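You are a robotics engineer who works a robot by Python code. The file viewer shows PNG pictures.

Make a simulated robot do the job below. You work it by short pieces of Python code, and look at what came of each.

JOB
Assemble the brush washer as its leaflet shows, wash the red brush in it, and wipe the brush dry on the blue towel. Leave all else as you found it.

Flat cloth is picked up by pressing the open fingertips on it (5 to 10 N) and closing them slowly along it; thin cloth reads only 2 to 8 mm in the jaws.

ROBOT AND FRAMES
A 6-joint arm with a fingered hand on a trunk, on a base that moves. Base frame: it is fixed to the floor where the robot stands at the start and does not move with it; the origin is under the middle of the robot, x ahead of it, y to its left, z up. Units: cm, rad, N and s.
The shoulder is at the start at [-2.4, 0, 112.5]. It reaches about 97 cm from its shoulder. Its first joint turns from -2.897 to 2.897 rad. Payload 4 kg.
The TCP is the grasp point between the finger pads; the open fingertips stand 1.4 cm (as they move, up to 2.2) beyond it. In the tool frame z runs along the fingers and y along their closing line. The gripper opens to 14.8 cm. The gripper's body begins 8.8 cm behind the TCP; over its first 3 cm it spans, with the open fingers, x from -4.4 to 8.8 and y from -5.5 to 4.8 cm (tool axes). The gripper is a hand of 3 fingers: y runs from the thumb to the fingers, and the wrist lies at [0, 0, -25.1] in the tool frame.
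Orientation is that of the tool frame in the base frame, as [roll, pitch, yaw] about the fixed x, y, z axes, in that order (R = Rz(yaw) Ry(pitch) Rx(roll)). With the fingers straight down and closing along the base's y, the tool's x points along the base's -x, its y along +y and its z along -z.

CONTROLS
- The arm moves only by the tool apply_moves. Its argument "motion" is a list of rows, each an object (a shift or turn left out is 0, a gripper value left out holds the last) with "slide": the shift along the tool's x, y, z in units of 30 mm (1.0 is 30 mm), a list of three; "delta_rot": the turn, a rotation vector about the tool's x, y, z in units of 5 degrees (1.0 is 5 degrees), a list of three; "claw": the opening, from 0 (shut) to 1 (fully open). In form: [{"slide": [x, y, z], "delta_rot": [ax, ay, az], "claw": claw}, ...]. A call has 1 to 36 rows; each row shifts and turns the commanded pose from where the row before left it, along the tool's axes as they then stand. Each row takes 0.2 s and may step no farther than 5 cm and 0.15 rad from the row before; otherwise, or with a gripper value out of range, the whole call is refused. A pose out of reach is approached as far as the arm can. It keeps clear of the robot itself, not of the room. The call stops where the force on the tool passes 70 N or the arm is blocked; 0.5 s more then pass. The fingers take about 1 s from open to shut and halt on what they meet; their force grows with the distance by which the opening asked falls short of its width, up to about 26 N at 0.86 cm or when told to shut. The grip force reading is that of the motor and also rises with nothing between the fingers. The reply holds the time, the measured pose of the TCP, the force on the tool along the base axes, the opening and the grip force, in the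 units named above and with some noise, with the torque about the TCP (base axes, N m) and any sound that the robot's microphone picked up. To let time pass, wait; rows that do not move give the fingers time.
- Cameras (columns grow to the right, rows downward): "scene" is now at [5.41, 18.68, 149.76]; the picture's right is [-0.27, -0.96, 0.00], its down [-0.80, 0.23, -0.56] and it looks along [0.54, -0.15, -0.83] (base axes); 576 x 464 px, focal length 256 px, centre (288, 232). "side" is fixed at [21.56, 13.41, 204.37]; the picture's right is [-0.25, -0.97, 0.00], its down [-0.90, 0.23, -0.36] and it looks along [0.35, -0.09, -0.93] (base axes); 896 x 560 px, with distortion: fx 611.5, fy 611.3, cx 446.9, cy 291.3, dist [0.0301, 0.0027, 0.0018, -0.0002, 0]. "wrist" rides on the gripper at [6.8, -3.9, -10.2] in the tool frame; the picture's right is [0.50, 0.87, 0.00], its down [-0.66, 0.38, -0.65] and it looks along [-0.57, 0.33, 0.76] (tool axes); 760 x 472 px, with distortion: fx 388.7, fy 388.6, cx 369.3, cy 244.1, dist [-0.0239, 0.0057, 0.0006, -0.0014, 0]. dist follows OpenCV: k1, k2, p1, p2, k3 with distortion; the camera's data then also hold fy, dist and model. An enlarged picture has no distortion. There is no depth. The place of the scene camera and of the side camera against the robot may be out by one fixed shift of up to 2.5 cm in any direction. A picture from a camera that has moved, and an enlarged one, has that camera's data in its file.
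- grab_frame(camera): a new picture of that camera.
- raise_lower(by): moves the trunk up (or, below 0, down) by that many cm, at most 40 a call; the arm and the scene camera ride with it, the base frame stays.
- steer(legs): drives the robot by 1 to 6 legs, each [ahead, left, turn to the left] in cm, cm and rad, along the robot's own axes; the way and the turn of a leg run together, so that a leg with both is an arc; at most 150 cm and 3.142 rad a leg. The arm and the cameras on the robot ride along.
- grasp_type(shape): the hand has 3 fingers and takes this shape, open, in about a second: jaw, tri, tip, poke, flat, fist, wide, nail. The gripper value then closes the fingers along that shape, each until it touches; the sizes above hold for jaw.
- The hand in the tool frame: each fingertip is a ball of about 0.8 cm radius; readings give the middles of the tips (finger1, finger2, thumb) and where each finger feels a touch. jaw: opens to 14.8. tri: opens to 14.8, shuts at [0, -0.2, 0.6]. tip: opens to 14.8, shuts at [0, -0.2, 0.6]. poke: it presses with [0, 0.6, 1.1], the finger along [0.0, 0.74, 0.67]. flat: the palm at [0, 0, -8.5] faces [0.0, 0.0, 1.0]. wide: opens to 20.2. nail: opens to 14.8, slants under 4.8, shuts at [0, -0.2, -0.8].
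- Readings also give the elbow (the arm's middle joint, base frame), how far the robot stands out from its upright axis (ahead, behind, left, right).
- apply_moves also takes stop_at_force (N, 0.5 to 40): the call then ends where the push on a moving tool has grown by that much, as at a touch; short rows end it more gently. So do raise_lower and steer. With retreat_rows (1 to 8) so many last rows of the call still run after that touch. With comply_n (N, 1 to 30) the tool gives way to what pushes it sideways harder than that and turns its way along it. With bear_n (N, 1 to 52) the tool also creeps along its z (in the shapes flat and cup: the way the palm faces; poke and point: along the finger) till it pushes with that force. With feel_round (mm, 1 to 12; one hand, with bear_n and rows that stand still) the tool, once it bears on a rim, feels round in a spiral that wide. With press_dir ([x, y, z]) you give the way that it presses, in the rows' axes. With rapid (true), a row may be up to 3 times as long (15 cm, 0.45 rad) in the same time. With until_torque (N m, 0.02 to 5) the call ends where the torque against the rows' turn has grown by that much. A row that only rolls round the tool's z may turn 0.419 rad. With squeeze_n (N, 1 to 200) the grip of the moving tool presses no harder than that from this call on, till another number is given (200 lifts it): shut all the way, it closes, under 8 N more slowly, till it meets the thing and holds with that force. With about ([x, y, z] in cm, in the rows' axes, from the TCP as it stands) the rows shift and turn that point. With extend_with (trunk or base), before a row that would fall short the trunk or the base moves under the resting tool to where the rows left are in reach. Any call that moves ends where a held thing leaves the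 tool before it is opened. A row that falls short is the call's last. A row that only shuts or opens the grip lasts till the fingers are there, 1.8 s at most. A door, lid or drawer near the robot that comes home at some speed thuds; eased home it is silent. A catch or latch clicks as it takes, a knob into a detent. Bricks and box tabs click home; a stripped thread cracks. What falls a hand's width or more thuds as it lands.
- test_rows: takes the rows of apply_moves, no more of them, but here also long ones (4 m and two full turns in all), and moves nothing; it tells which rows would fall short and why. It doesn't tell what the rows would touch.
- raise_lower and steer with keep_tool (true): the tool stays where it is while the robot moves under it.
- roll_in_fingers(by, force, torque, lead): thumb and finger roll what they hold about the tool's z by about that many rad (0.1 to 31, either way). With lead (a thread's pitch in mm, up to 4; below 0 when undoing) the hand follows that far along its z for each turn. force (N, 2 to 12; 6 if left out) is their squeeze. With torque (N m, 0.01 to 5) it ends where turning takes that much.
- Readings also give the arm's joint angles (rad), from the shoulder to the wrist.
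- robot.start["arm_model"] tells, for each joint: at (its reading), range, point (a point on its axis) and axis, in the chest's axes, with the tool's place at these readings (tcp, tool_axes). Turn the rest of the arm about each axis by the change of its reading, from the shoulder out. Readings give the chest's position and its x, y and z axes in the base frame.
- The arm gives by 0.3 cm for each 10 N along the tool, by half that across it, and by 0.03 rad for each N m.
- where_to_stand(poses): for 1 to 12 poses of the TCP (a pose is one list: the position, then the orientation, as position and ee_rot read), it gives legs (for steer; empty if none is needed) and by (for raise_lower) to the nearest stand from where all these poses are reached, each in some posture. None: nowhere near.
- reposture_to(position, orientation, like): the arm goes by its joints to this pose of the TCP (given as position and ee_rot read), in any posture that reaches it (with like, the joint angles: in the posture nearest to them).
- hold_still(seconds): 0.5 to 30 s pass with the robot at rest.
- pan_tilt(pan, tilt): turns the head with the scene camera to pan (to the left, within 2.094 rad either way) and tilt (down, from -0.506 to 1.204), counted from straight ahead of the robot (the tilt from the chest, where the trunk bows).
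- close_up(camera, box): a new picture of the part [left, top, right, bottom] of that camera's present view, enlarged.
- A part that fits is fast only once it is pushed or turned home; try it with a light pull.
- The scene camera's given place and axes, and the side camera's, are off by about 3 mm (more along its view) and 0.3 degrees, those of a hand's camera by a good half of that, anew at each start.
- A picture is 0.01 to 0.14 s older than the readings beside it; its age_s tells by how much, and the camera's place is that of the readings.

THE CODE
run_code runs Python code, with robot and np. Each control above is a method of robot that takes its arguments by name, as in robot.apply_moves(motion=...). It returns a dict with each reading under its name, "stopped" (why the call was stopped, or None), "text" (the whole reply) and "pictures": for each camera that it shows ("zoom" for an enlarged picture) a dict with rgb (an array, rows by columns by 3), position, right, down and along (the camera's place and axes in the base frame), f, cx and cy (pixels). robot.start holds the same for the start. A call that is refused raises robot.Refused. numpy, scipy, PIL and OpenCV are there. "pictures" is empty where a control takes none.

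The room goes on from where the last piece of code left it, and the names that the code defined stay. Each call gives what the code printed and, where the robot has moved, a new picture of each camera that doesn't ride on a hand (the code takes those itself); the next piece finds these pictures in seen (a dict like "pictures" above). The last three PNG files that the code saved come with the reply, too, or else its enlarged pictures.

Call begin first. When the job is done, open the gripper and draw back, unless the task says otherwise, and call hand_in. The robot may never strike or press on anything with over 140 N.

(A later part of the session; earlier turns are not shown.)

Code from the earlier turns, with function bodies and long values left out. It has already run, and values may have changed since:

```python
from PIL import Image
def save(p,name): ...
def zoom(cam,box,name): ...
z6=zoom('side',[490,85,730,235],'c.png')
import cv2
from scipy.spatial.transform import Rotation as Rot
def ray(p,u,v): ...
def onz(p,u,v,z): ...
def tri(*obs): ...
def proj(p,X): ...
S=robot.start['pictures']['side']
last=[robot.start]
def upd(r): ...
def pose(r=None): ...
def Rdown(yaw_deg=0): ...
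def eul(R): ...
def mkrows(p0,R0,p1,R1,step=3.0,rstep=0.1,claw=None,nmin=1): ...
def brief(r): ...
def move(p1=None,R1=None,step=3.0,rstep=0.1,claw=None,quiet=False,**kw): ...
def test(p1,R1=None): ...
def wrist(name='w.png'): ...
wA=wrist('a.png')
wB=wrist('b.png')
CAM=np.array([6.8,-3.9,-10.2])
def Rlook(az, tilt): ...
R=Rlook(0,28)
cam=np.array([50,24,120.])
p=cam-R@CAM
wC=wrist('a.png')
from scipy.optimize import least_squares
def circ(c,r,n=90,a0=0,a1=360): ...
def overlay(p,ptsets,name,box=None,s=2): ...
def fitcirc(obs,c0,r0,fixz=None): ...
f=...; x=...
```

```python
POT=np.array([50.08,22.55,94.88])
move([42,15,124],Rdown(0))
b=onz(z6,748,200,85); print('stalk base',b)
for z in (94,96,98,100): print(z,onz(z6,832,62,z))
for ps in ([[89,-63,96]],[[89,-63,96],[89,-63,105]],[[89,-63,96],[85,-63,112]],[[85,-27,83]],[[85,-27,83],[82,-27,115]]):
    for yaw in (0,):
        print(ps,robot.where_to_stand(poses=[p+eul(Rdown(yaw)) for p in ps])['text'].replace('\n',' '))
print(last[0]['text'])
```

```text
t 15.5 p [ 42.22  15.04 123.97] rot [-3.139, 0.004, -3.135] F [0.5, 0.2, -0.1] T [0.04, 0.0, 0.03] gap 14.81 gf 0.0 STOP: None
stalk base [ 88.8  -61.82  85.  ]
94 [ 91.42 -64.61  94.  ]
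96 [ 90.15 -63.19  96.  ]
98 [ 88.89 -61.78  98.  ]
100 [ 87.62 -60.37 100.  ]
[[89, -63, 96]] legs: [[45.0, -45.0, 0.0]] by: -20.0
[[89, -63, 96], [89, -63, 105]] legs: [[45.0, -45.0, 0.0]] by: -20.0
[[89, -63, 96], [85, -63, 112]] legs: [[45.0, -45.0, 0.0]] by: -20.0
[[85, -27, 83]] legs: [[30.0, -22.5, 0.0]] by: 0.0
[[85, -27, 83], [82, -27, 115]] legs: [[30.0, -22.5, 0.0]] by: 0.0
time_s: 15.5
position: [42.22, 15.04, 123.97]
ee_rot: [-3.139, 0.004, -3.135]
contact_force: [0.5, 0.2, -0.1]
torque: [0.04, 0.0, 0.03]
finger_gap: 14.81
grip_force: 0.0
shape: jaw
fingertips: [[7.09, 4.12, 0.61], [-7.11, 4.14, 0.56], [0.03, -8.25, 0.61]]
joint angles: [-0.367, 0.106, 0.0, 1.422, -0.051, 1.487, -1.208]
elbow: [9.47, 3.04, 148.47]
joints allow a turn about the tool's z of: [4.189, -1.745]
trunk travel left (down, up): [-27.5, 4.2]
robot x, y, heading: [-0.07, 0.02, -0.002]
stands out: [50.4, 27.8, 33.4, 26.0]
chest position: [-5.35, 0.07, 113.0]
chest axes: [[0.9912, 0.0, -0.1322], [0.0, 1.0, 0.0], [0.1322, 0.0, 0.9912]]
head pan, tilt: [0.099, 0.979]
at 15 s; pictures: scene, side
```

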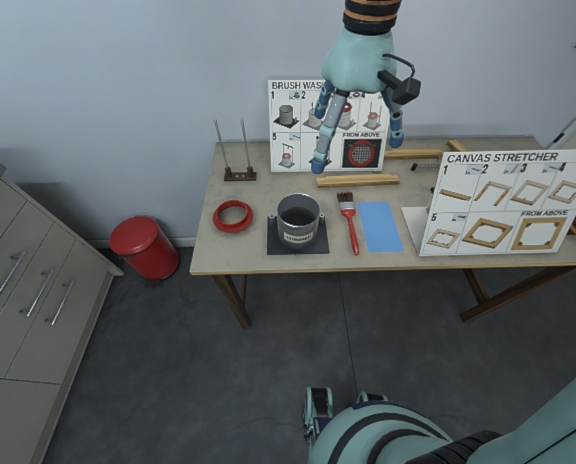

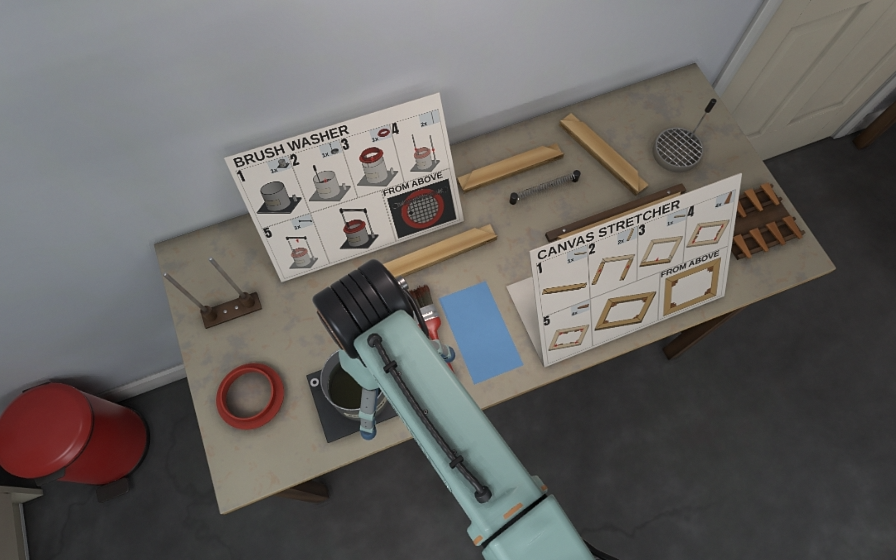

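```python
move([42,-5,124],Rdown(-100),rstep=0.14)
move([42,-5,124],Rdown(-205),rstep=0.14)
wD=wrist('a.png')
move([30,-35,124],Rdown(-270),rstep=0.14)
wE=wrist('b.png'); print(last[0]['text'])
```

```text
t 18.5 p [ 41.78  -5.02 124.12] rot [-3.139, 0.002, 1.392] F [0.1, -1.1, 0.1] T [0.01, -0.01, -0.03] gap 14.81 gf 0.0 STOP: None
t 21.7 p [ 42.02  -4.84 124.04] rot [-3.139, 0.002, -0.431] F [0.0, -0.8, 1.0] T [0.05, 0.0, 0.02] gap 14.81 gf 0.1 STOP: None
t 24.5 p [ 29.91 -35.12 123.98] rot [3.139, -0.003, -1.571] F [0.4, -0.5, 0.8] T [-0.02, 0.02, 0.02] gap 14.81 gf 0.1 STOP: None
time_s: 24.5
position: [29.91, -35.12, 123.98]
ee_rot: [3.139, -0.003, -1.571]
contact_force: [0.4, -0.5, 0.8]
torque: [-0.02, 0.02, 0.02]
finger_gap: 14.81
grip_force: 0.1
shape: jaw
fingertips: [[7.09, 4.12, 0.61], [-7.11, 4.14, 0.56], [0.03, -8.25, 0.61]]
joint angles: [0.909, 0.164, 0.0, 1.395, 0.101, 1.499, 2.231]
elbow: [8.47, -7.79, 147.69]
joints allow a turn about the tool's z of: [0.698, -5.236]
trunk travel left (down, up): [-27.5, 4.2]
robot x, y, heading: [-0.06, 0.02, -0.002]
stands out: [39.0, 27.8, 33.5, 44.5]
chest position: [-5.34, 0.08, 113.0]
chest axes: [[0.9912, 0.0, -0.1322], [0.0, 1.0, -0.0001], [0.1322, 0.0001, 0.9912]]
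head pan, tilt: [0.099, 0.979]
at 24 s; pictures: scene, side, a.png, b.png
```

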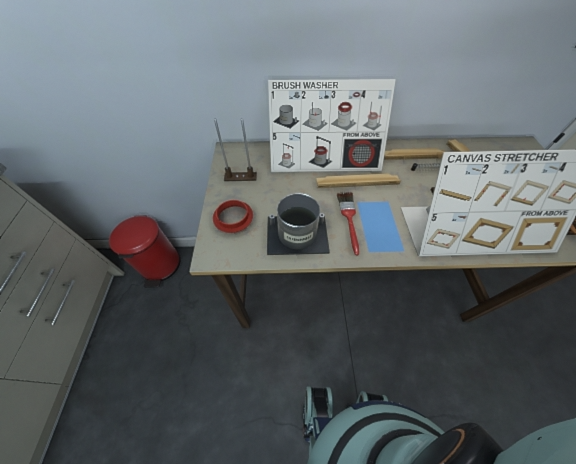

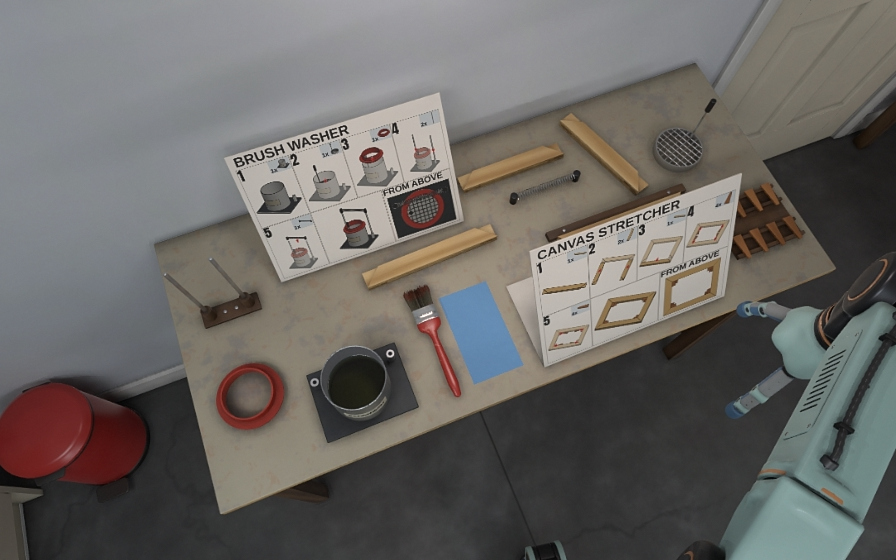

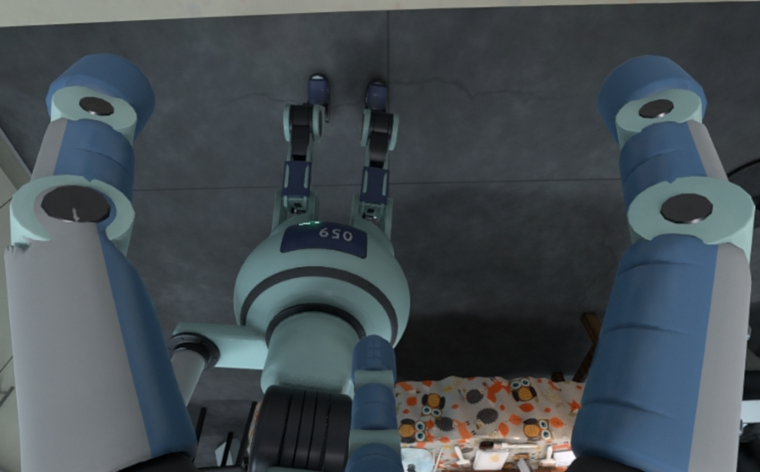

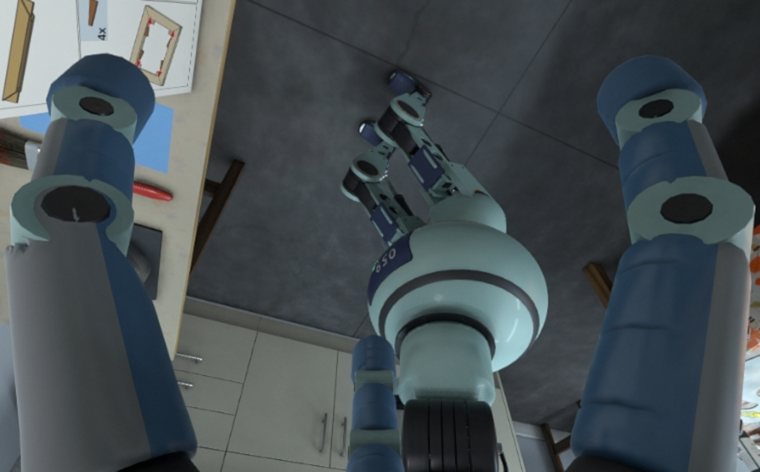

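```python
print('label',tri((wD,335,235),(wE,386,261)),'knee',tri((wD,381,120),(wE,392,125)),'toe',tri((wD,377,82),(wE,390,75)))
print('edge',onz(wE,237,0,82),onz(wE,176,350,82))
move([38,-5,124],Rdown(-180),rstep=0.14)
move([38,-5,124],Rdown(-90),rstep=0.14)
r=upd(robot.pan_tilt(pan=-0.5,tilt=1.0))
r=upd(robot.steer(legs=[[8,-62,0.0]])); print(r['text'])
```

```text
label (array([ 7.11, -1.88, 83.18]), [0.13, 0.13]) knee (array([ 9.19, -9.89, 40.87]), [1.14, 1.14]) toe (array([  6.92, -10.04,   1.73]), [0.12, 0.12])
edge [ 43.07 -27.7   82.  ] [33.91 47.76 82.  ]
t 27.4 p [ 38.25  -4.96 123.87] rot [3.14, 0.001, -0.001] F [0.8, -0.4, 0.5] T [0.01, 0.0, 0.0] gap 14.81 gf 0.0 STOP: None
t 30.2 p [ 37.89  -5.17 124.19] rot [3.137, -0.004, 1.57] F [-0.3, -0.5, 0.3] T [0.01, 0.01, 0.04] gap 14.81 gf 0.1 STOP: None
time_s: 37.5
position: [46.53, -65.78, 124.21]
ee_rot: [3.139, -0.003, 1.583]
contact_force: [-0.7, 1.0, 0.4]
torque: [0.0, -0.05, -0.04]
finger_gap: 14.81
grip_force: 0.1
shape: jaw
fingertips: [[7.09, 4.12, 0.61], [-7.11, 4.14, 0.56], [0.03, -8.25, 0.61]]
joint angles: [0.145, -0.079, 0.0, 1.642, 0.023, 1.443, -0.141]
elbow: [12.11, -61.53, 149.72]
trunk travel left (down, up): [-27.5, 4.2]
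robot x, y, heading: [8.89, -61.71, 0.014]
stands out: [43.2, 27.8, 35.4, 26.0]
chest position: [3.23, -61.58, 112.97]
chest axes: [[0.9911, 0.0161, -0.1323], [-0.0163, 0.9999, -0.0003], [0.1323, 0.0025, 0.9912]]
head pan, tilt: [-0.499, 1.002]
at 38 s; pictures: scene, side
```

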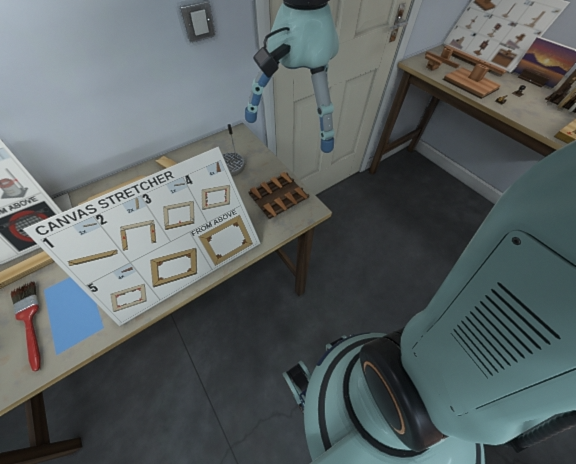

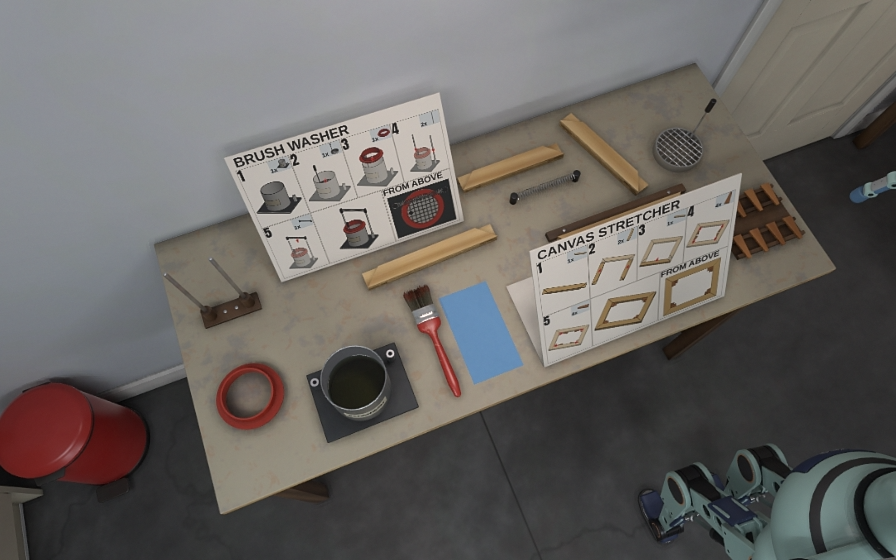

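```python
r=upd(robot.steer(legs=[[19,-2,0.0]])); brief(r); print(r['robot x, y, heading'])
move([72,-72,118],Rdown(0),rstep=0.14)
move([76,-70,110],Rdown(0))
wF=wrist('a.png')
print(last[0]['joint angles'])
test([88,-62,97],Rdown(-90))
test([88,-62,110],Rdown(-90))
```

```text
t 39.4 p [ 65.56 -67.61 124.09] rot [3.139, -0.004, 1.583] F [-0.5, -0.1, 0.8] T [-0.03, 0.0, -0.05] gap 14.81 gf 0.0 STOP: None
[27.6, -63.29, 0.013]
t 42.3 p [ 72.22 -71.77 118.03] rot [-3.14, 0.003, -3.142] F [-0.1, -0.1, -0.1] T [0.0, -0.02, -0.05] gap 14.81 gf 0.0 STOP: None
t 43.5 p [ 75.83 -70.21 110.01] rot [-3.14, 0.001, 3.14] F [-0.9, -0.6, 1.4] T [0.04, 0.02, -0.03] gap 14.81 gf 0.0 STOP: None
[0.164, 0.264, 0.0, 1.597, 0.023, 1.148, -1.724]
every row is in reach
fingertips at the last pose, as now bent (base frame): [[92.1, -54.8, 96.4], [92.1, -69.0, 96.4], [79.8, -61.9, 96.4]]
every row is in reach
fingertips at the last pose, as now bent (base frame): [[92.1, -54.8, 109.4], [92.1, -69.0, 109.4], [79.8, -62.0, 109.4]]
at 43 s; pictures: scene, side, a.png
```

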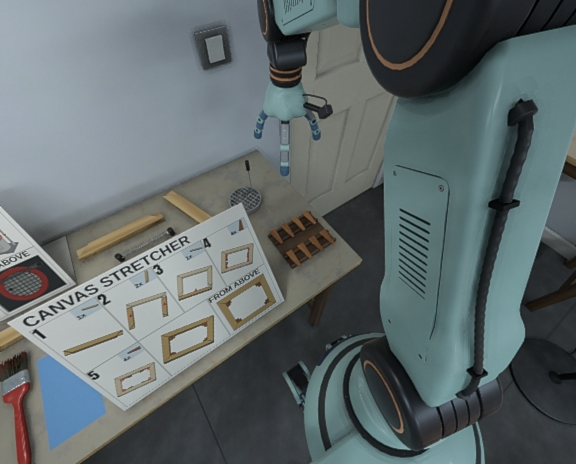

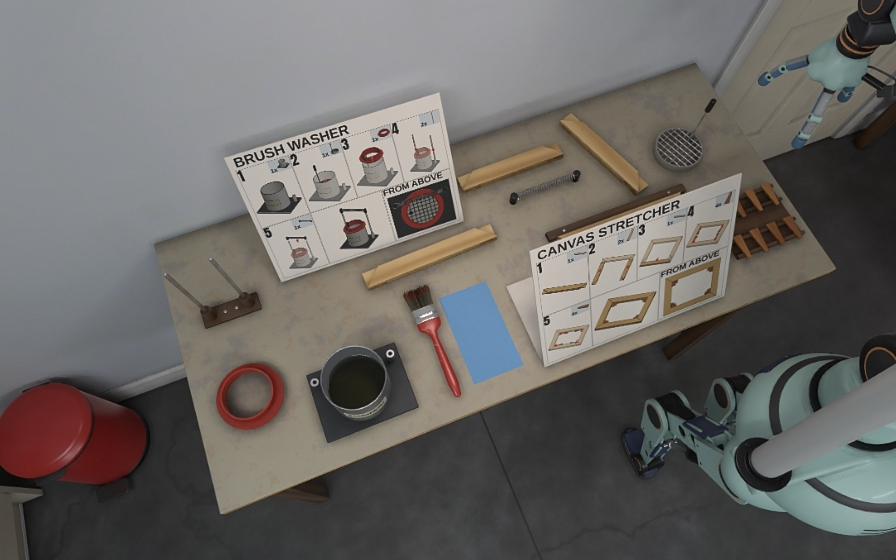

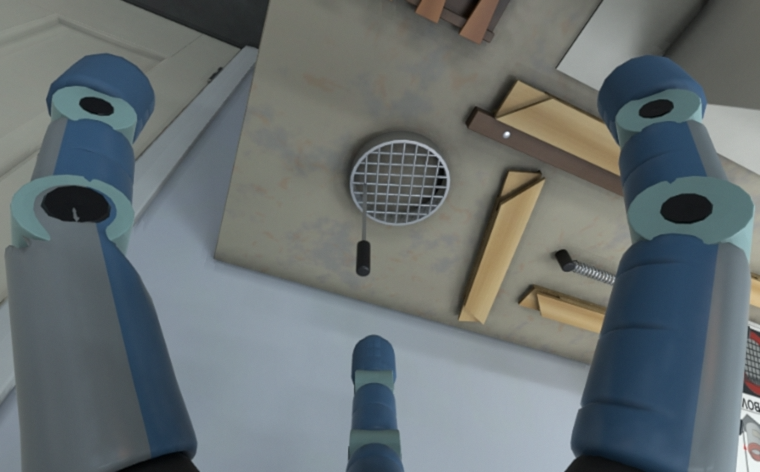

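```python
def wz(box,name):
    p=robot.close_up(camera='wrist',box=box)['pictures']['zoom']; save(p,name); return p
def wzat(X,half,name):
    p=robot.grab_frame(camera='wrist')['pictures']['wrist']
    u,v=proj(p,X)[0]
    hw=half*760/472
    l=int(np.clip(u-hw,0,760-2*hw)); t=int(np.clip(v-half,0,472-2*half))
    return wz([l,t,int(l+2*hw),int(t+2*half)],name)
zF=wzat([87,-61,91],85,'a.png')
move([83,-56,108],Rdown(-70),rstep=0.14)
zG=wzat([87,-61,91],100,'b.png')
move([86,-70,108],Rdown(55),rstep=0.14)
zH=wzat([87,-61,91],100,'c.png')
print(last[0]['joint angles'])
```

```text
t 45.9 p [ 83.05 -55.82 108.01] rot [-3.138, 0.001, 1.921] F [-0.7, 0.3, 0.5] T [0.04, -0.01, 0.0] gap 14.81 gf 0.1 STOP: None
t 49.6 p [ 86.08 -70.1  108.06] rot [-3.141, 0.008, -2.185] F [-1.0, 0.4, -0.1] T [-0.03, 0.01, 0.01] gap 14.81 gf 0.0 STOP: None
[0.141, 0.559, 0.0, 1.161, 0.026, 1.286, -2.66]
at 50 s; pictures: scene, side, a.png, b.png, c.png
```

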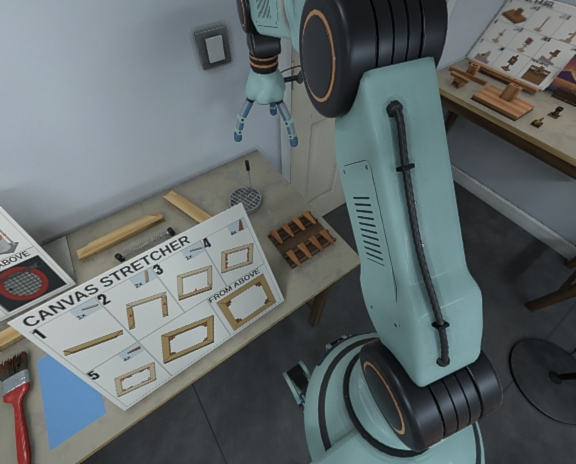

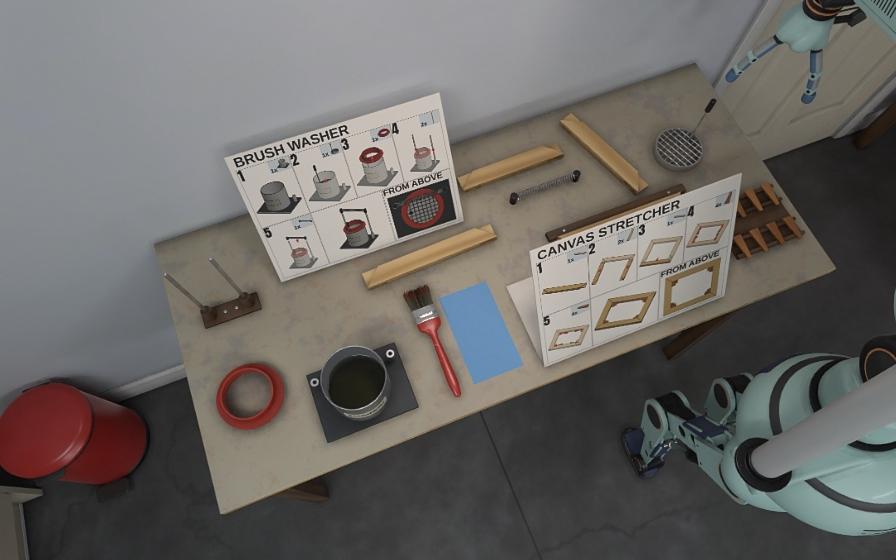

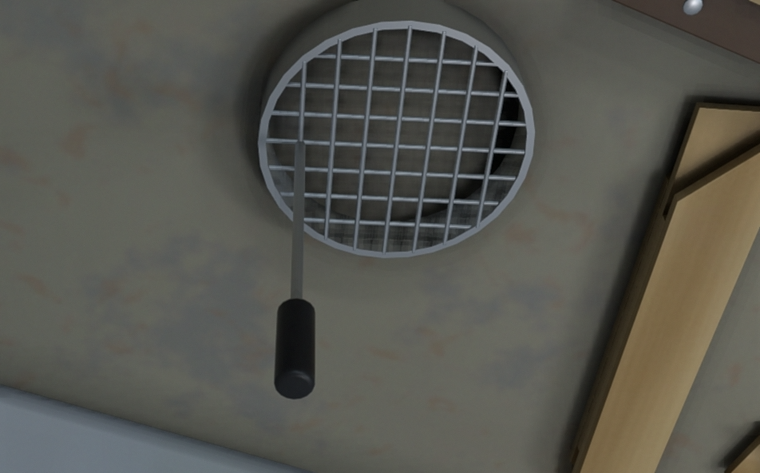

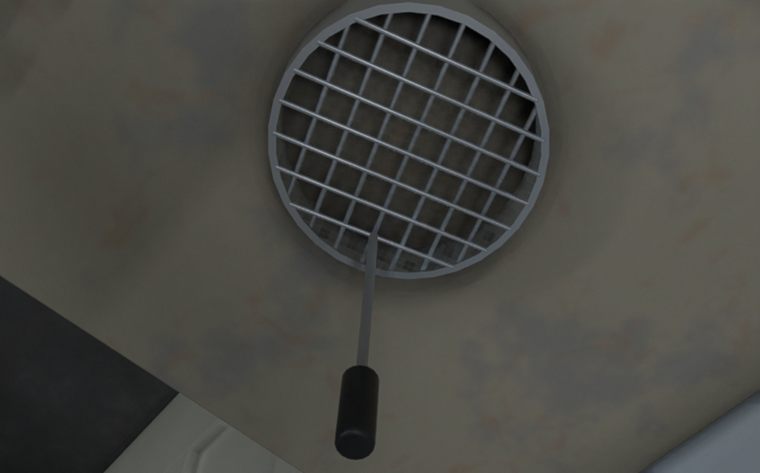

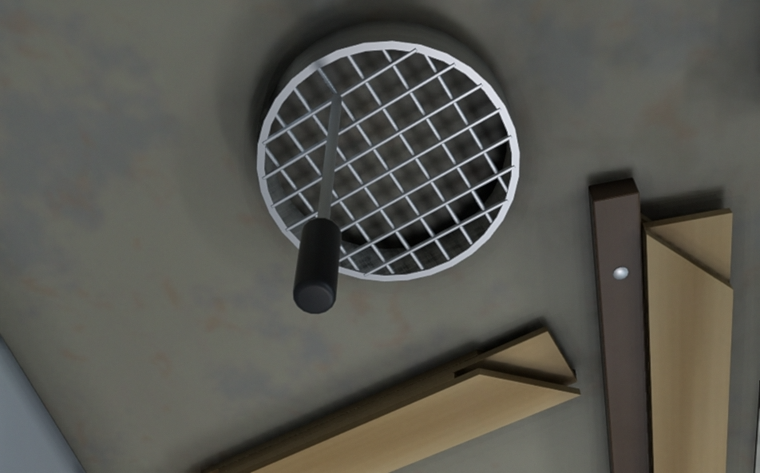

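```python
print('top',tri((zF,294,385),(zG,354.5,445),(zH,315,298)))
print('grip bottom',tri((zF,296,312),(zG,360,380),(zH,322,232)))
print('base',tri((zF,300,144),(zG,374,235),(zH,337,98)))
x,f=fitcirc([(zF,[(400,20),(258,142),(392,258),(535,135)]),(zG,[(410,2),(268,140),(410,279),(549,142)]),(zH,[(388,41),(257,160),(390,281),(520,160)])],[87,-59,85],5.5)
print(x,f)
print('corner',onz(wF,214,258,82), onz(S,695,63,82))
```

```text
top (array([ 88.66, -63.38,  97.84]), [0.08, 0.26, 0.21])
grip bottom (array([ 88.66, -63.41,  94.55]), [0.11, 0.28, 0.24])
base (array([ 88.66, -63.36,  84.67]), [0.11, 0.3, 0.22])
[ 86.96 -60.12  84.79   5.32] [ 0.11 -0.13 -0.03  0.17 -0.24 -0.28  0.25  0.17  0.11 -0.2  -0.13  0.18]
corner [110.27 -74.46  82.  ] [110.75 -73.26  82.  ]
at 50 s; pictures: none, as the robot has not moved
```

```python
cal=np.zeros(6)
def C(p,c=None):
    c=cal if c is None else c
    M=np.stack([p['right'],p['down'],p['along']],1).astype(float)
    q=dict(p); q['position']=np.array(p['position'])+M@c[:3]
    M2=M@Rot.from_rotvec(c[3:]).as_matrix()
    q['right'],q['down'],q['along']=M2[:,0],M2[:,1],M2[:,2]
    return q
tracks=[[(zF,294,385),(zG,354.5,445),(zH,315,298)],[(zF,296,312),(zG,360,380),(zH,322,232)],[(zF,300,144),(zG,374,235),(zH,337,98)],
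 [(wB,386,140.5),(wC,446.5,190)],[(wA,286.5,161.5),(wC,267,216)],[(wA,505,106),(wB,320,1),(wC,443,59)],[(wA,312,17),(wB,177,136),(wC,237,91)],
 [(wB,416,135),(wC,458,215)],[(wA,270,162),(wC,268,241)],[(wA,355,324),(wB,502,265),(wC,467,406)],[(zF,693,5),(zH,621,273)],[(zF,696,103),(zH,547,325)]]
def calres(c,tracks):
    out=[]
    for t in tracks:
        ob=[(C(p,c),u,v) for p,u,v in t]
        X,_=tri(*ob)
        for p,u,v in ob:
            o,d=ray(p,u,v); e=(X-o)-d*(d@(X-o)); out+=list(e/0.05)
    return np.r_[out,c[:3]/0.2,c[3:]/0.0035]
s=least_squares(calres,np.zeros(6),args=(tracks,),x_scale=[.1]*3+[.002]*3); cal=s.x; print(cal[:3],np.degrees(cal[3:]))
def wtri(*obs): return tri(*[(C(p),u,v) for p,u,v in obs])
for t in tracks: print(wtri(*t))
x,f=fitcirc([(C(zF),[(400,20),(258,142),(392,258),(535,135)]),(C(zG),[(410,2),(268,140),(410,279),(549,142)]),(C(zH),[(388,41),(257,160),(390,281),(520,160)])],[87,-59,85],5.5)
print(x,f); SV=x
x,f=fitcirc([(C(wA),[(386,131),(305,200),(386,266),(467,200)]),(C(wB),[(265,133),(190,187),(280,266),(354,210)]),(C(wC),[(343,59),(248,155),(343,249),(437,155)])],[52,24,93],6)
print(x,f)
```

```text
[-0.24 -0.2   0.09] [ 0.04 -0.1   0.15]
(array([ 88.74, -63.6 ,  97.55]), [0.02, 0.01, 0.02])
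(array([ 88.74, -63.62,  94.23]), [0.04, 0.02, 0.03])
(array([ 88.74, -63.55,  84.28]), [0.04, 0.03, 0.02])
(array([52.91, 30.49, 86.78]), [0.0, 0.0])
(array([54.83, 15.04, 86.6 ]), [0.0, 0.0])
(array([41.73, 30.8 , 82.33]), [0.03, 0.03, 0.03])
(array([44.  , 12.15, 82.47]), [0.01, 0.01, 0.01])
(array([55.8 , 32.46, 82.52]), [0.05, 0.05])
(array([57.97, 13.87, 82.76]), [0.01, 0.01])
(array([77.49, 34.25, 82.29]), [0.04, 0.04, 0.08])
(array([ 76.99, -53.78,  83.39]), [0.02, 0.02])
(array([ 80.16, -50.47,  82.66]), [0.03, 0.03])
[ 87.04 -60.27  84.39   5.35] [ 0.08 -0.02 -0.01  0.06 -0.05 -0.06  0.06 -0.01 -0.02 -0.01 -0.01 -0.02]
[49.95 22.3  94.66  5.94] [ 0.03  0.01  0.02 -0.06 -0.01  0.    0.01  0.03 -0.03  0.02 -0.09  0.06]
at 50 s; pictures: none, as the robot has not moved
```

```python
POT=np.array([49.95,22.30,94.66])
HND=np.array([88.74,-63.6,95.9])
def grip(c,n=1,**kw):
    r=upd(robot.apply_moves(motion=[{'claw':c}]+[{}]*(n-1),**kw)); brief(r); print('   tips',r['fingertips'], {k:v for k,v in r.items() if 'touch' in k or 'feel' in k}); return r
def fine(p,R,tol=0.05,n=3,**kw):
    for i in range(n):
        p0,R0=pose()
        if np.linalg.norm(p0-p)<tol and np.linalg.norm(Rot.from_matrix(R0.T@R).as_rotvec())<0.004: break
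        r=move(p,R,quiet=True,**kw)
        if r['stopped']: break
    brief(last[0]); return last[0]
grip(0.3)
Rg=Rdown(55)
move([88.74,-63.6,104],Rg)
fine(np.array([88.74,-63.6,101]),Rg)
w=wrist('a.png')
overlay(C(w),[[[88.74,-63.6,97.55],[88.74,-63.6,94.23],[88.74,-63.55,84.28]],circ(SV[:3],SV[3])],'a.png',s=1.5)
print(last[0]['text'])
```

```text
t 51.9 p [ 86.08 -70.09 108.05] rot [-3.138, 0.007, -2.184] F [0.9, 0.4, -1.0] T [0.0, -0.01, 0.01] gap 4.34 gf 0.0 STOP: None
   tips [[2.46, 1.36, 0.57], [-2.39, 1.35, 0.49], [0.08, -2.95, 0.57]] {}
t 53.0 p [ 88.59 -63.92 104.01] rot [3.134, -0.009, -2.176] F [-0.4, 0.3, 0.2] T [0.0, 0.03, 0.01] gap 4.43 gf 0.0 STOP: None
t 55.1 p [ 88.68 -63.62 100.93] rot [-3.139, -0.005, -2.174] F [-0.2, 1.0, 0.8] T [0.02, 0.01, -0.03] gap 4.43 gf 0.3 STOP: None
time_s: 55.1
position: [88.68, -63.62, 100.93]
ee_rot: [-3.139, -0.005, -2.174]
contact_force: [-0.2, 1.0, 0.8]
torque: [0.02, 0.01, -0.03]
finger_gap: 4.43
grip_force: 0.3
shape: jaw
fingertips: [[2.57, 1.48, 0.6], [-2.57, 1.54, 0.56], [0.08, -2.95, 0.57]]
joint angles: [0.023, 0.686, 0.0, 1.133, -0.002, 1.19, -2.541]
elbow: [55.1, -63.54, 135.56]
joints allow a turn about the tool's z of: [5.411, -0.349]
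trunk travel left (down, up): [-27.5, 4.2]
robot x, y, heading: [27.65, -63.3, 0.013]
stands out: [67.2, 27.8, 35.3, 26.0]
chest position: [22.31, -63.16, 112.9]
chest axes: [[0.9911, 0.0162, -0.1323], [-0.0163, 0.9999, 0.0], [0.1322, 0.0022, 0.9912]]
head pan, tilt: [-0.499, 1.002]
at 55 s; pictures: scene, side, a.png
```

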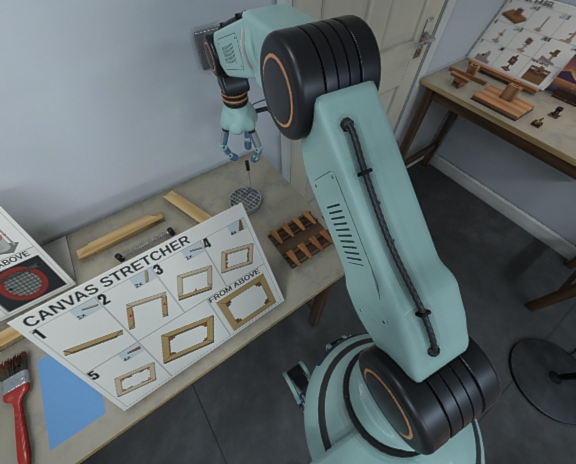

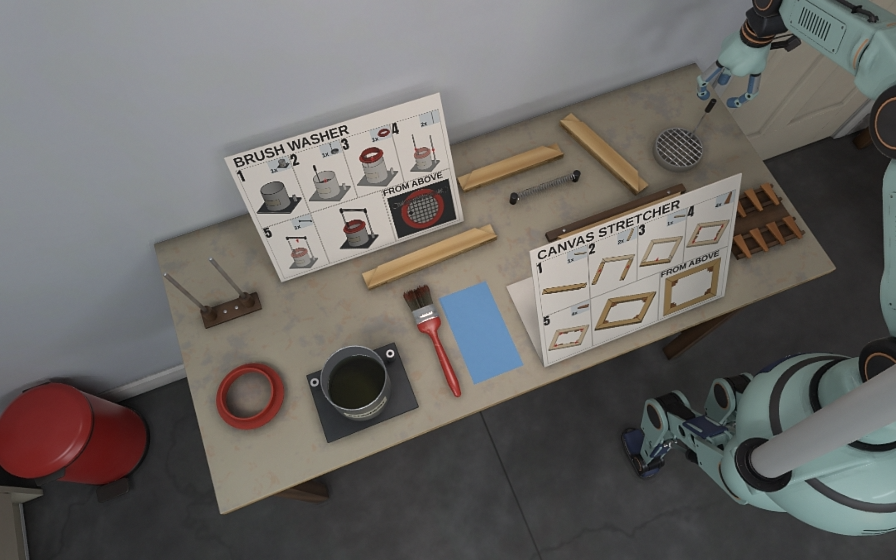

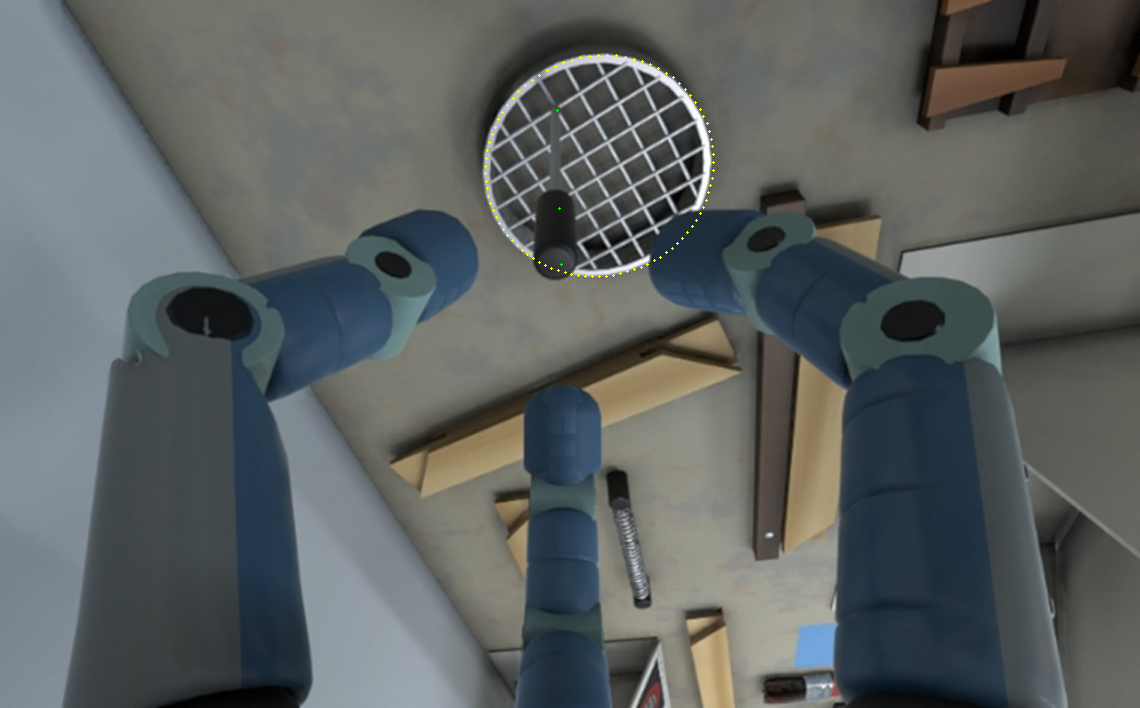

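```python
def still(t=0.6):
    r=upd(robot.hold_still(seconds=t)); return r
move([88.74,-63.62,96.6],Rg,step=1.5,stop_at_force=6)
r=still(); brief(r); F0=np.array(r['contact_force'])
w1=wrist('a.png')
r=grip(0.0,3)
print(r['text'])
r=move([88.74,-63.62,99.5],Rg,step=0.8)
r=still(1.0); brief(r)
w2=wrist('b.png')
```

```text
t 57.2 p [ 88.72 -63.52  96.6 ] rot [3.141, 0.005, -2.185] F [0.3, 0.2, 0.9] T [0.0, -0.02, -0.02] gap 4.43 gf 0.1 STOP: None
t 57.8 p [ 88.71 -63.54  96.61] rot [3.141, 0.005, -2.185] F [-0.1, -0.2, -0.1] T [0.0, -0.02, 0.06] gap 4.43 gf 0.1 STOP: None
t 60.0 p [ 88.71 -63.53  96.59] rot [3.141, 0.005, -2.185] F [0.4, -0.5, -0.4] T [0.02, -0.03, 0.03] gap 0.71 gf 26.0 STOP: None
   | touch: [[0.61, 0.46, 0.57], [-0.61, 0.39, 0.5], [-0.01, -0.43, 0.47]]
   tips [[0.99, 0.63, 0.55], [-1.03, 0.59, 0.47], [-0.01, -0.71, 0.53]] {'touch': [[0.61, 0.46, 0.57], [-0.61, 0.39, 0.5], [-0.01, -0.43, 0.47]]}
time_s: 60.0
position: [88.71, -63.53, 96.59]
ee_rot: [3.141, 0.005, -2.185]
contact_force: [0.4, -0.5, -0.4]
mean force: [-0.18, -0.14, 0.24]
torque: [0.02, -0.03, 0.03]
finger_gap: 0.71
grip_force: 26.0
shape: jaw
fingertips: [[0.99, 0.63, 0.55], [-1.03, 0.59, 0.47], [-0.01, -0.71, 0.53]]
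touch: [[0.61, 0.46, 0.57], [-0.61, 0.39, 0.5], [-0.01, -0.43, 0.47]]
joint angles: [0.024, 0.733, 0.0, 1.178, 0.007, 1.098, -2.538]
elbow: [56.2, -63.19, 133.65]
joints allow a turn about the tool's z of: [5.411, -0.349]
trunk travel left (down, up): [-27.5, 4.2]
robot x, y, heading: [27.65, -63.3, 0.013]
stands out: [66.2, 27.8, 35.3, 26.0]
chest position: [22.3, -63.16, 112.9]
chest axes: [[0.9911, 0.0162, -0.1322], [-0.0163, 0.9999, 0.0], [0.1322, 0.0022, 0.9912]]
head pan, tilt: [-0.499, 1.002]
t 61.0 p [ 88.82 -63.76  99.51] rot [-3.141, 0.005, -2.185] F [-1.2, 0.2, -1.2] T [0.03, 0.02, 0.05] gap 0.72 gf 25.9 STOP: None
   | touch: [[0.61, 0.43, 0.47], [-0.63, 0.6, 0.51], [-0.07, -0.3, 0.51]]
t 62.0 p [ 88.81 -63.76  99.47] rot [3.141, 0.003, -2.185] F [0.6, 0.3, -0.6] T [-0.05, -0.03, 0.01] gap 0.74 gf 26.5 STOP: None
   | touch: [[0.58, 0.34, 0.54], [-0.58, 0.5, 0.53], [-0.09, -0.23, 0.42]]
at 62 s; pictures: scene, side, a.png, b.png
```

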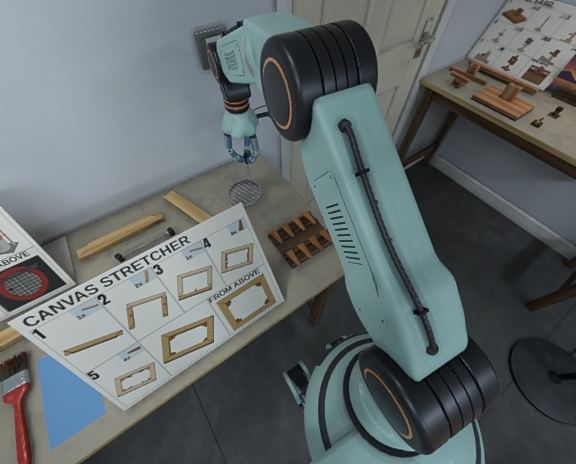

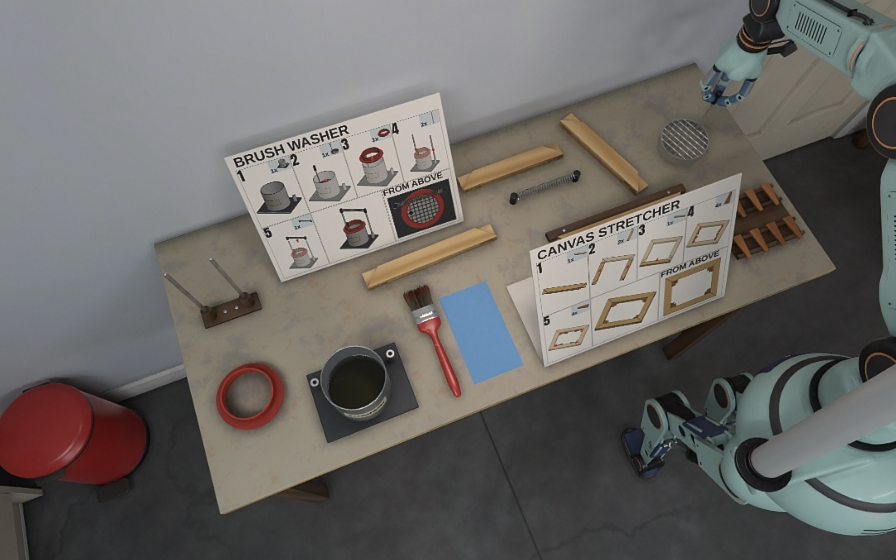

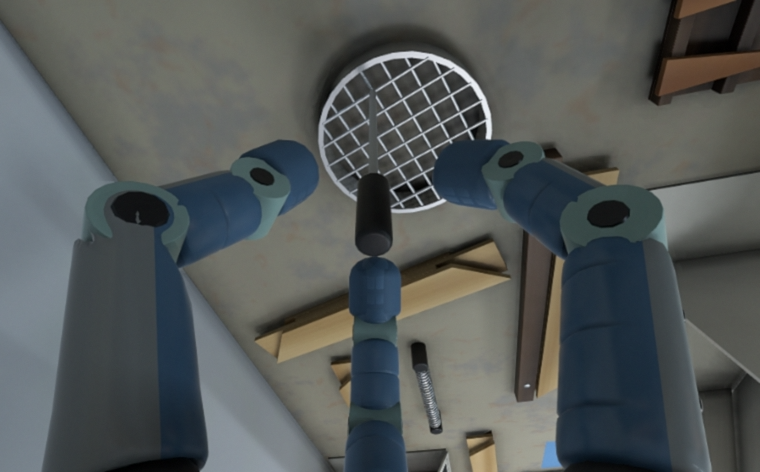

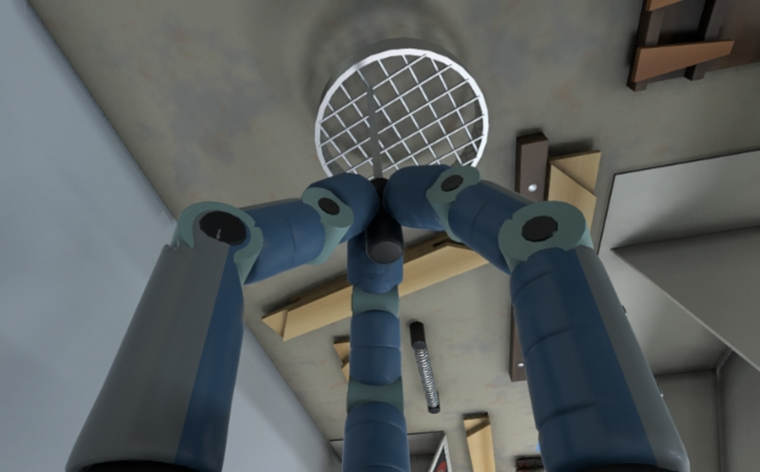

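```python
move([88,-66,108],Rg,step=2)
move([76,-70,116],Rg,step=2)
move([62,-70,128],Rg,step=2)
move([62,-70,128],Rdown(-40),rstep=0.1)
move([62,-68,128],Rdown(-140),rstep=0.1)
w3=wrist('a.png')
```

```text
t 63.5 p [ 87.8  -66.01 108.06] rot [-3.138, -0.005, -2.176] F [0.8, 0.4, -1.6] T [-0.02, -0.01, 0.0] gap 0.73 gf 25.7 STOP: None
   | touch: [[0.65, 0.45, 0.47], [-0.62, 0.46, 0.58], [0.05, -0.24, 0.6]]
t 65.5 p [ 76.12 -69.87 115.94] rot [-3.141, -0.003, -2.187] F [-1.1, 1.1, -0.8] T [-0.03, 0.02, -0.01] gap 0.73 gf 25.8 STOP: None
   | touch: [[0.52, 0.56, 0.47], [-0.58, 0.44, 0.49], [0.0, -0.34, 0.45]]
t 67.9 p [ 61.9  -69.93 127.88] rot [-3.139, 0.007, -2.186] F [0.2, 0.5, -1.5] T [-0.03, -0.02, 0.0] gap 0.73 gf 26.5 STOP: None
   | touch: [[0.61, 0.49, 0.56], [-0.58, 0.5, 0.55], [-0.05, -0.29, 0.51]]
t 71.8 p [ 62.12 -70.02 127.99] rot [-3.138, -0.006, 2.454] F [-1.3, 0.1, -0.5] T [-0.01, 0.01, 0.03] gap 0.72 gf 26.4 STOP: None
   | touch: [[0.6, 0.44, 0.53], [-0.69, 0.44, 0.44], [0.08, -0.2, 0.44]]
t 75.9 p [ 62.07 -68.01 128.19] rot [3.139, -0.002, 0.694] F [0.4, 0.7, -0.6] T [0.05, 0.04, -0.02] gap 0.72 gf 25.9 STOP: None
   | touch: [[0.62, 0.51, 0.49], [-0.6, 0.51, 0.45], [-0.01, -0.35, 0.47]]
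at 76 s; pictures: scene, side, a.png
```

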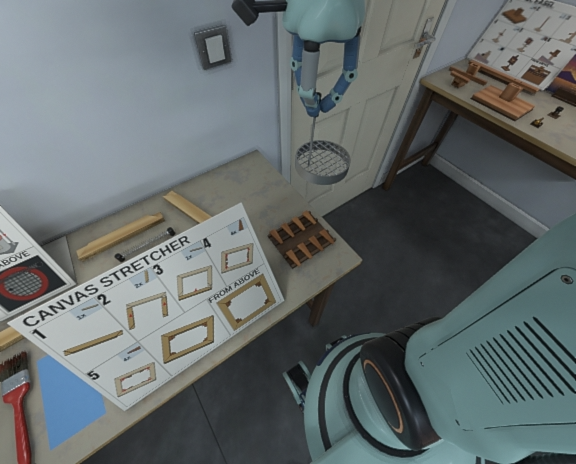

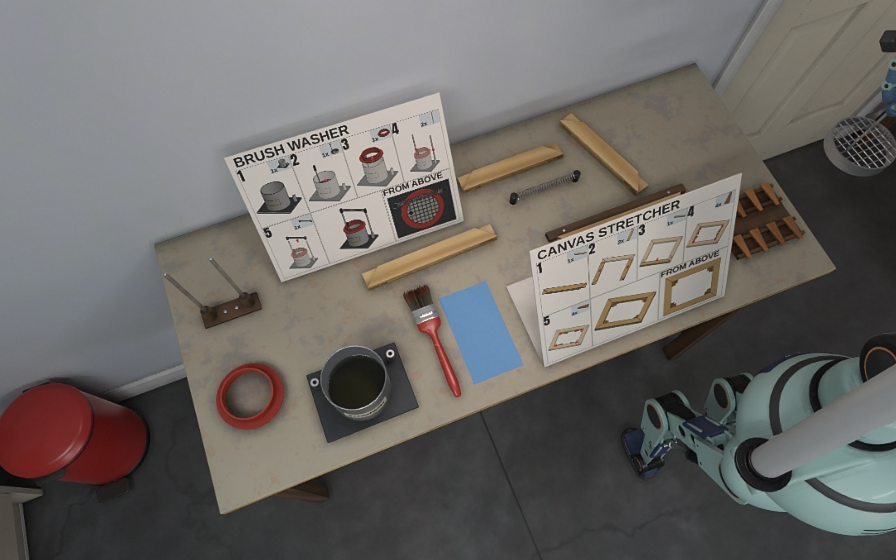

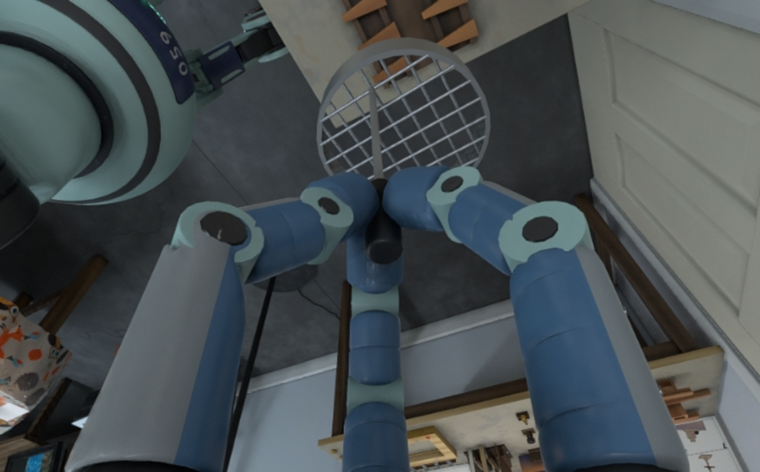

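```python
def drive_to(x,y,h=None):
    X,Y,H=last[0]['robot x, y, heading']
    d=np.array([x-X,y-Y]); c,s_=np.cos(H),np.sin(H)
    r=upd(robot.steer(legs=[[float(c*d[0]+s_*d[1]),float(-s_*d[0]+c*d[1]),0.0 if h is None else float(h-H)]])); brief(r); print('robot',r['robot x, y, heading']); return r
drive_to(10,-62)
drive_to(8,14)
r=upd(robot.pan_tilt(pan=-0.15,tilt=1.0))
w4=wrist('a.png')
```

```text
t 77.9 p [ 44.46 -66.7  128.18] rot [3.14, -0.004, 0.698] F [-0.4, 0.3, -1.2] T [0.02, 0.04, -0.03] gap 0.72 gf 25.6 STOP: None
   | touch: [[0.64, 0.51, 0.43], [-0.57, 0.51, 0.54], [0.03, -0.28, 0.45]]
robot [9.93, -62.15, 0.019]
t 84.8 p [ 42.9    9.21 128.13] rot [3.139, 0.001, 0.686] F [-0.6, 0.7, -0.9] T [0.05, 0.0, 0.02] gap 0.71 gf 26.1 STOP: None
   | touch: [[0.66, 0.5, 0.45], [-0.58, 0.55, 0.45], [0.05, -0.47, 0.54]]
robot [8.72, 14.49, 0.006]
at 86 s; pictures: scene, side, a.png
```

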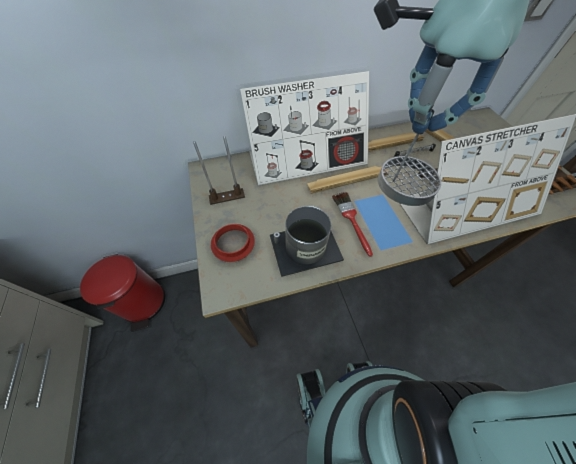

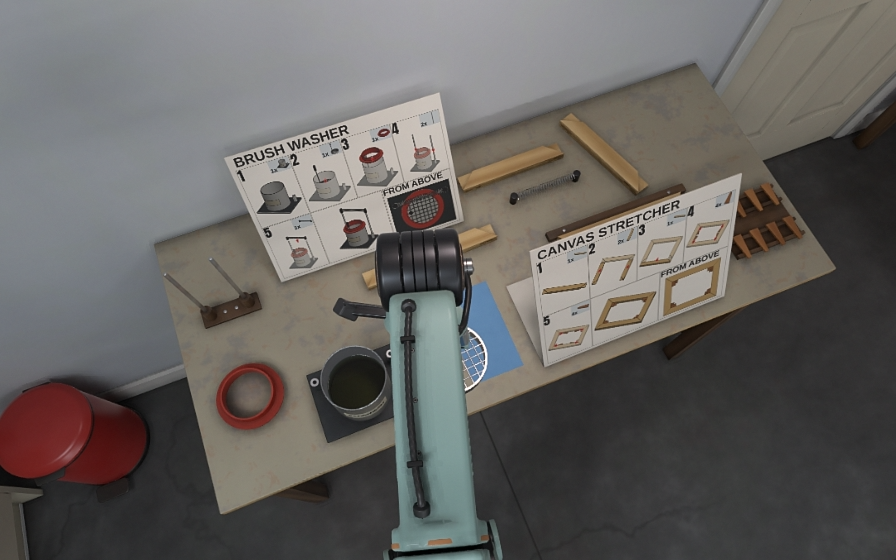

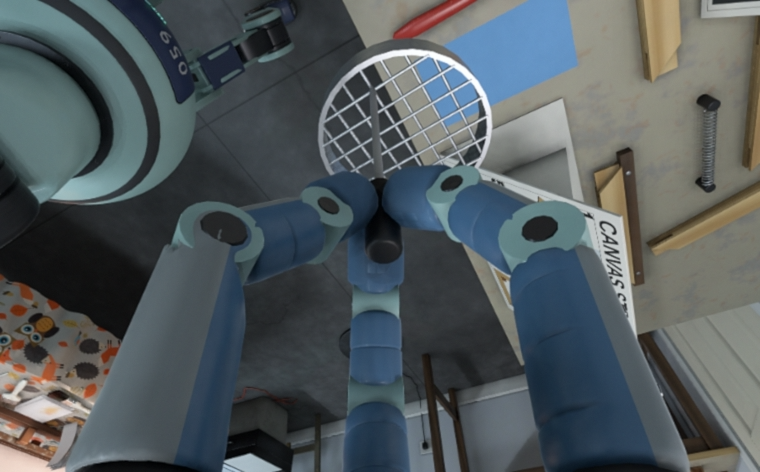

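```python
r=still(); w4=wrist('a.png'); p0,R0=pose()
x,f=fitcirc([(C(w4),[(408,48),(319,128),(493,120),(345,77),(470,70),(330,170),(482,163)])],p0+[0,-4,-12],5.3,fixz=p0[2]-12.2)
x[2]=p0[2]-12.2
print(x,f); svt=R0.T@(x[:3]-p0); print('now',svt,'at grasp',Rdown(54.8).T@(SV[:3]-np.array([88.71,-63.53,96.6])))
Ri=Rdown(-145)
off=Ri@svt; print(off,np.degrees(np.arctan2(-off[1],-off[0])))
tgt=np.array([POT[0]-off[0],POT[1]-off[1],112.5])
move([tgt[0],tgt[1],122],Ri,step=2)
fine(tgt,Ri,step=2)
still(); w5=wrist('a.png')
p0,R0=pose()
overlay(C(w5),[circ(POT,5.94),circ(p0+R0@svt,5.35)],'a.png',[230,0,590,260],3)
```

```text
[ 43.74   5.82 116.01   5.25] [-0.    0.07  0.02 -0.06  0.02 -0.02 -0.02]
now [-1.52  3.13 12.2 ] at grasp [-1.7   3.25 12.21]
[  0.55  -3.44 -12.2 ] 99.17138335623746
t 89.1 p [ 49.45  25.7  121.94] rot [3.137, 0.0, 0.616] F [0.1, 0.0, -1.1] T [0.04, -0.04, 0.02] gap 0.71 gf 26.3 STOP: None
   | touch: [[0.57, 0.41, 0.5], [-0.56, 0.56, 0.47], [-0.03, -0.42, 0.43]]
t 92.0 p [ 49.31  25.89 112.56] rot [3.141, 0.0, 0.613] F [0.3, 0.9, -1.1] T [0.03, 0.0, 0.01] gap 0.72 gf 26.2 STOP: None
   | touch: [[0.6, 0.46, 0.53], [-0.68, 0.58, 0.56], [0.01, -0.44, 0.49]]
at 93 s; pictures: scene, side, a.png
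```

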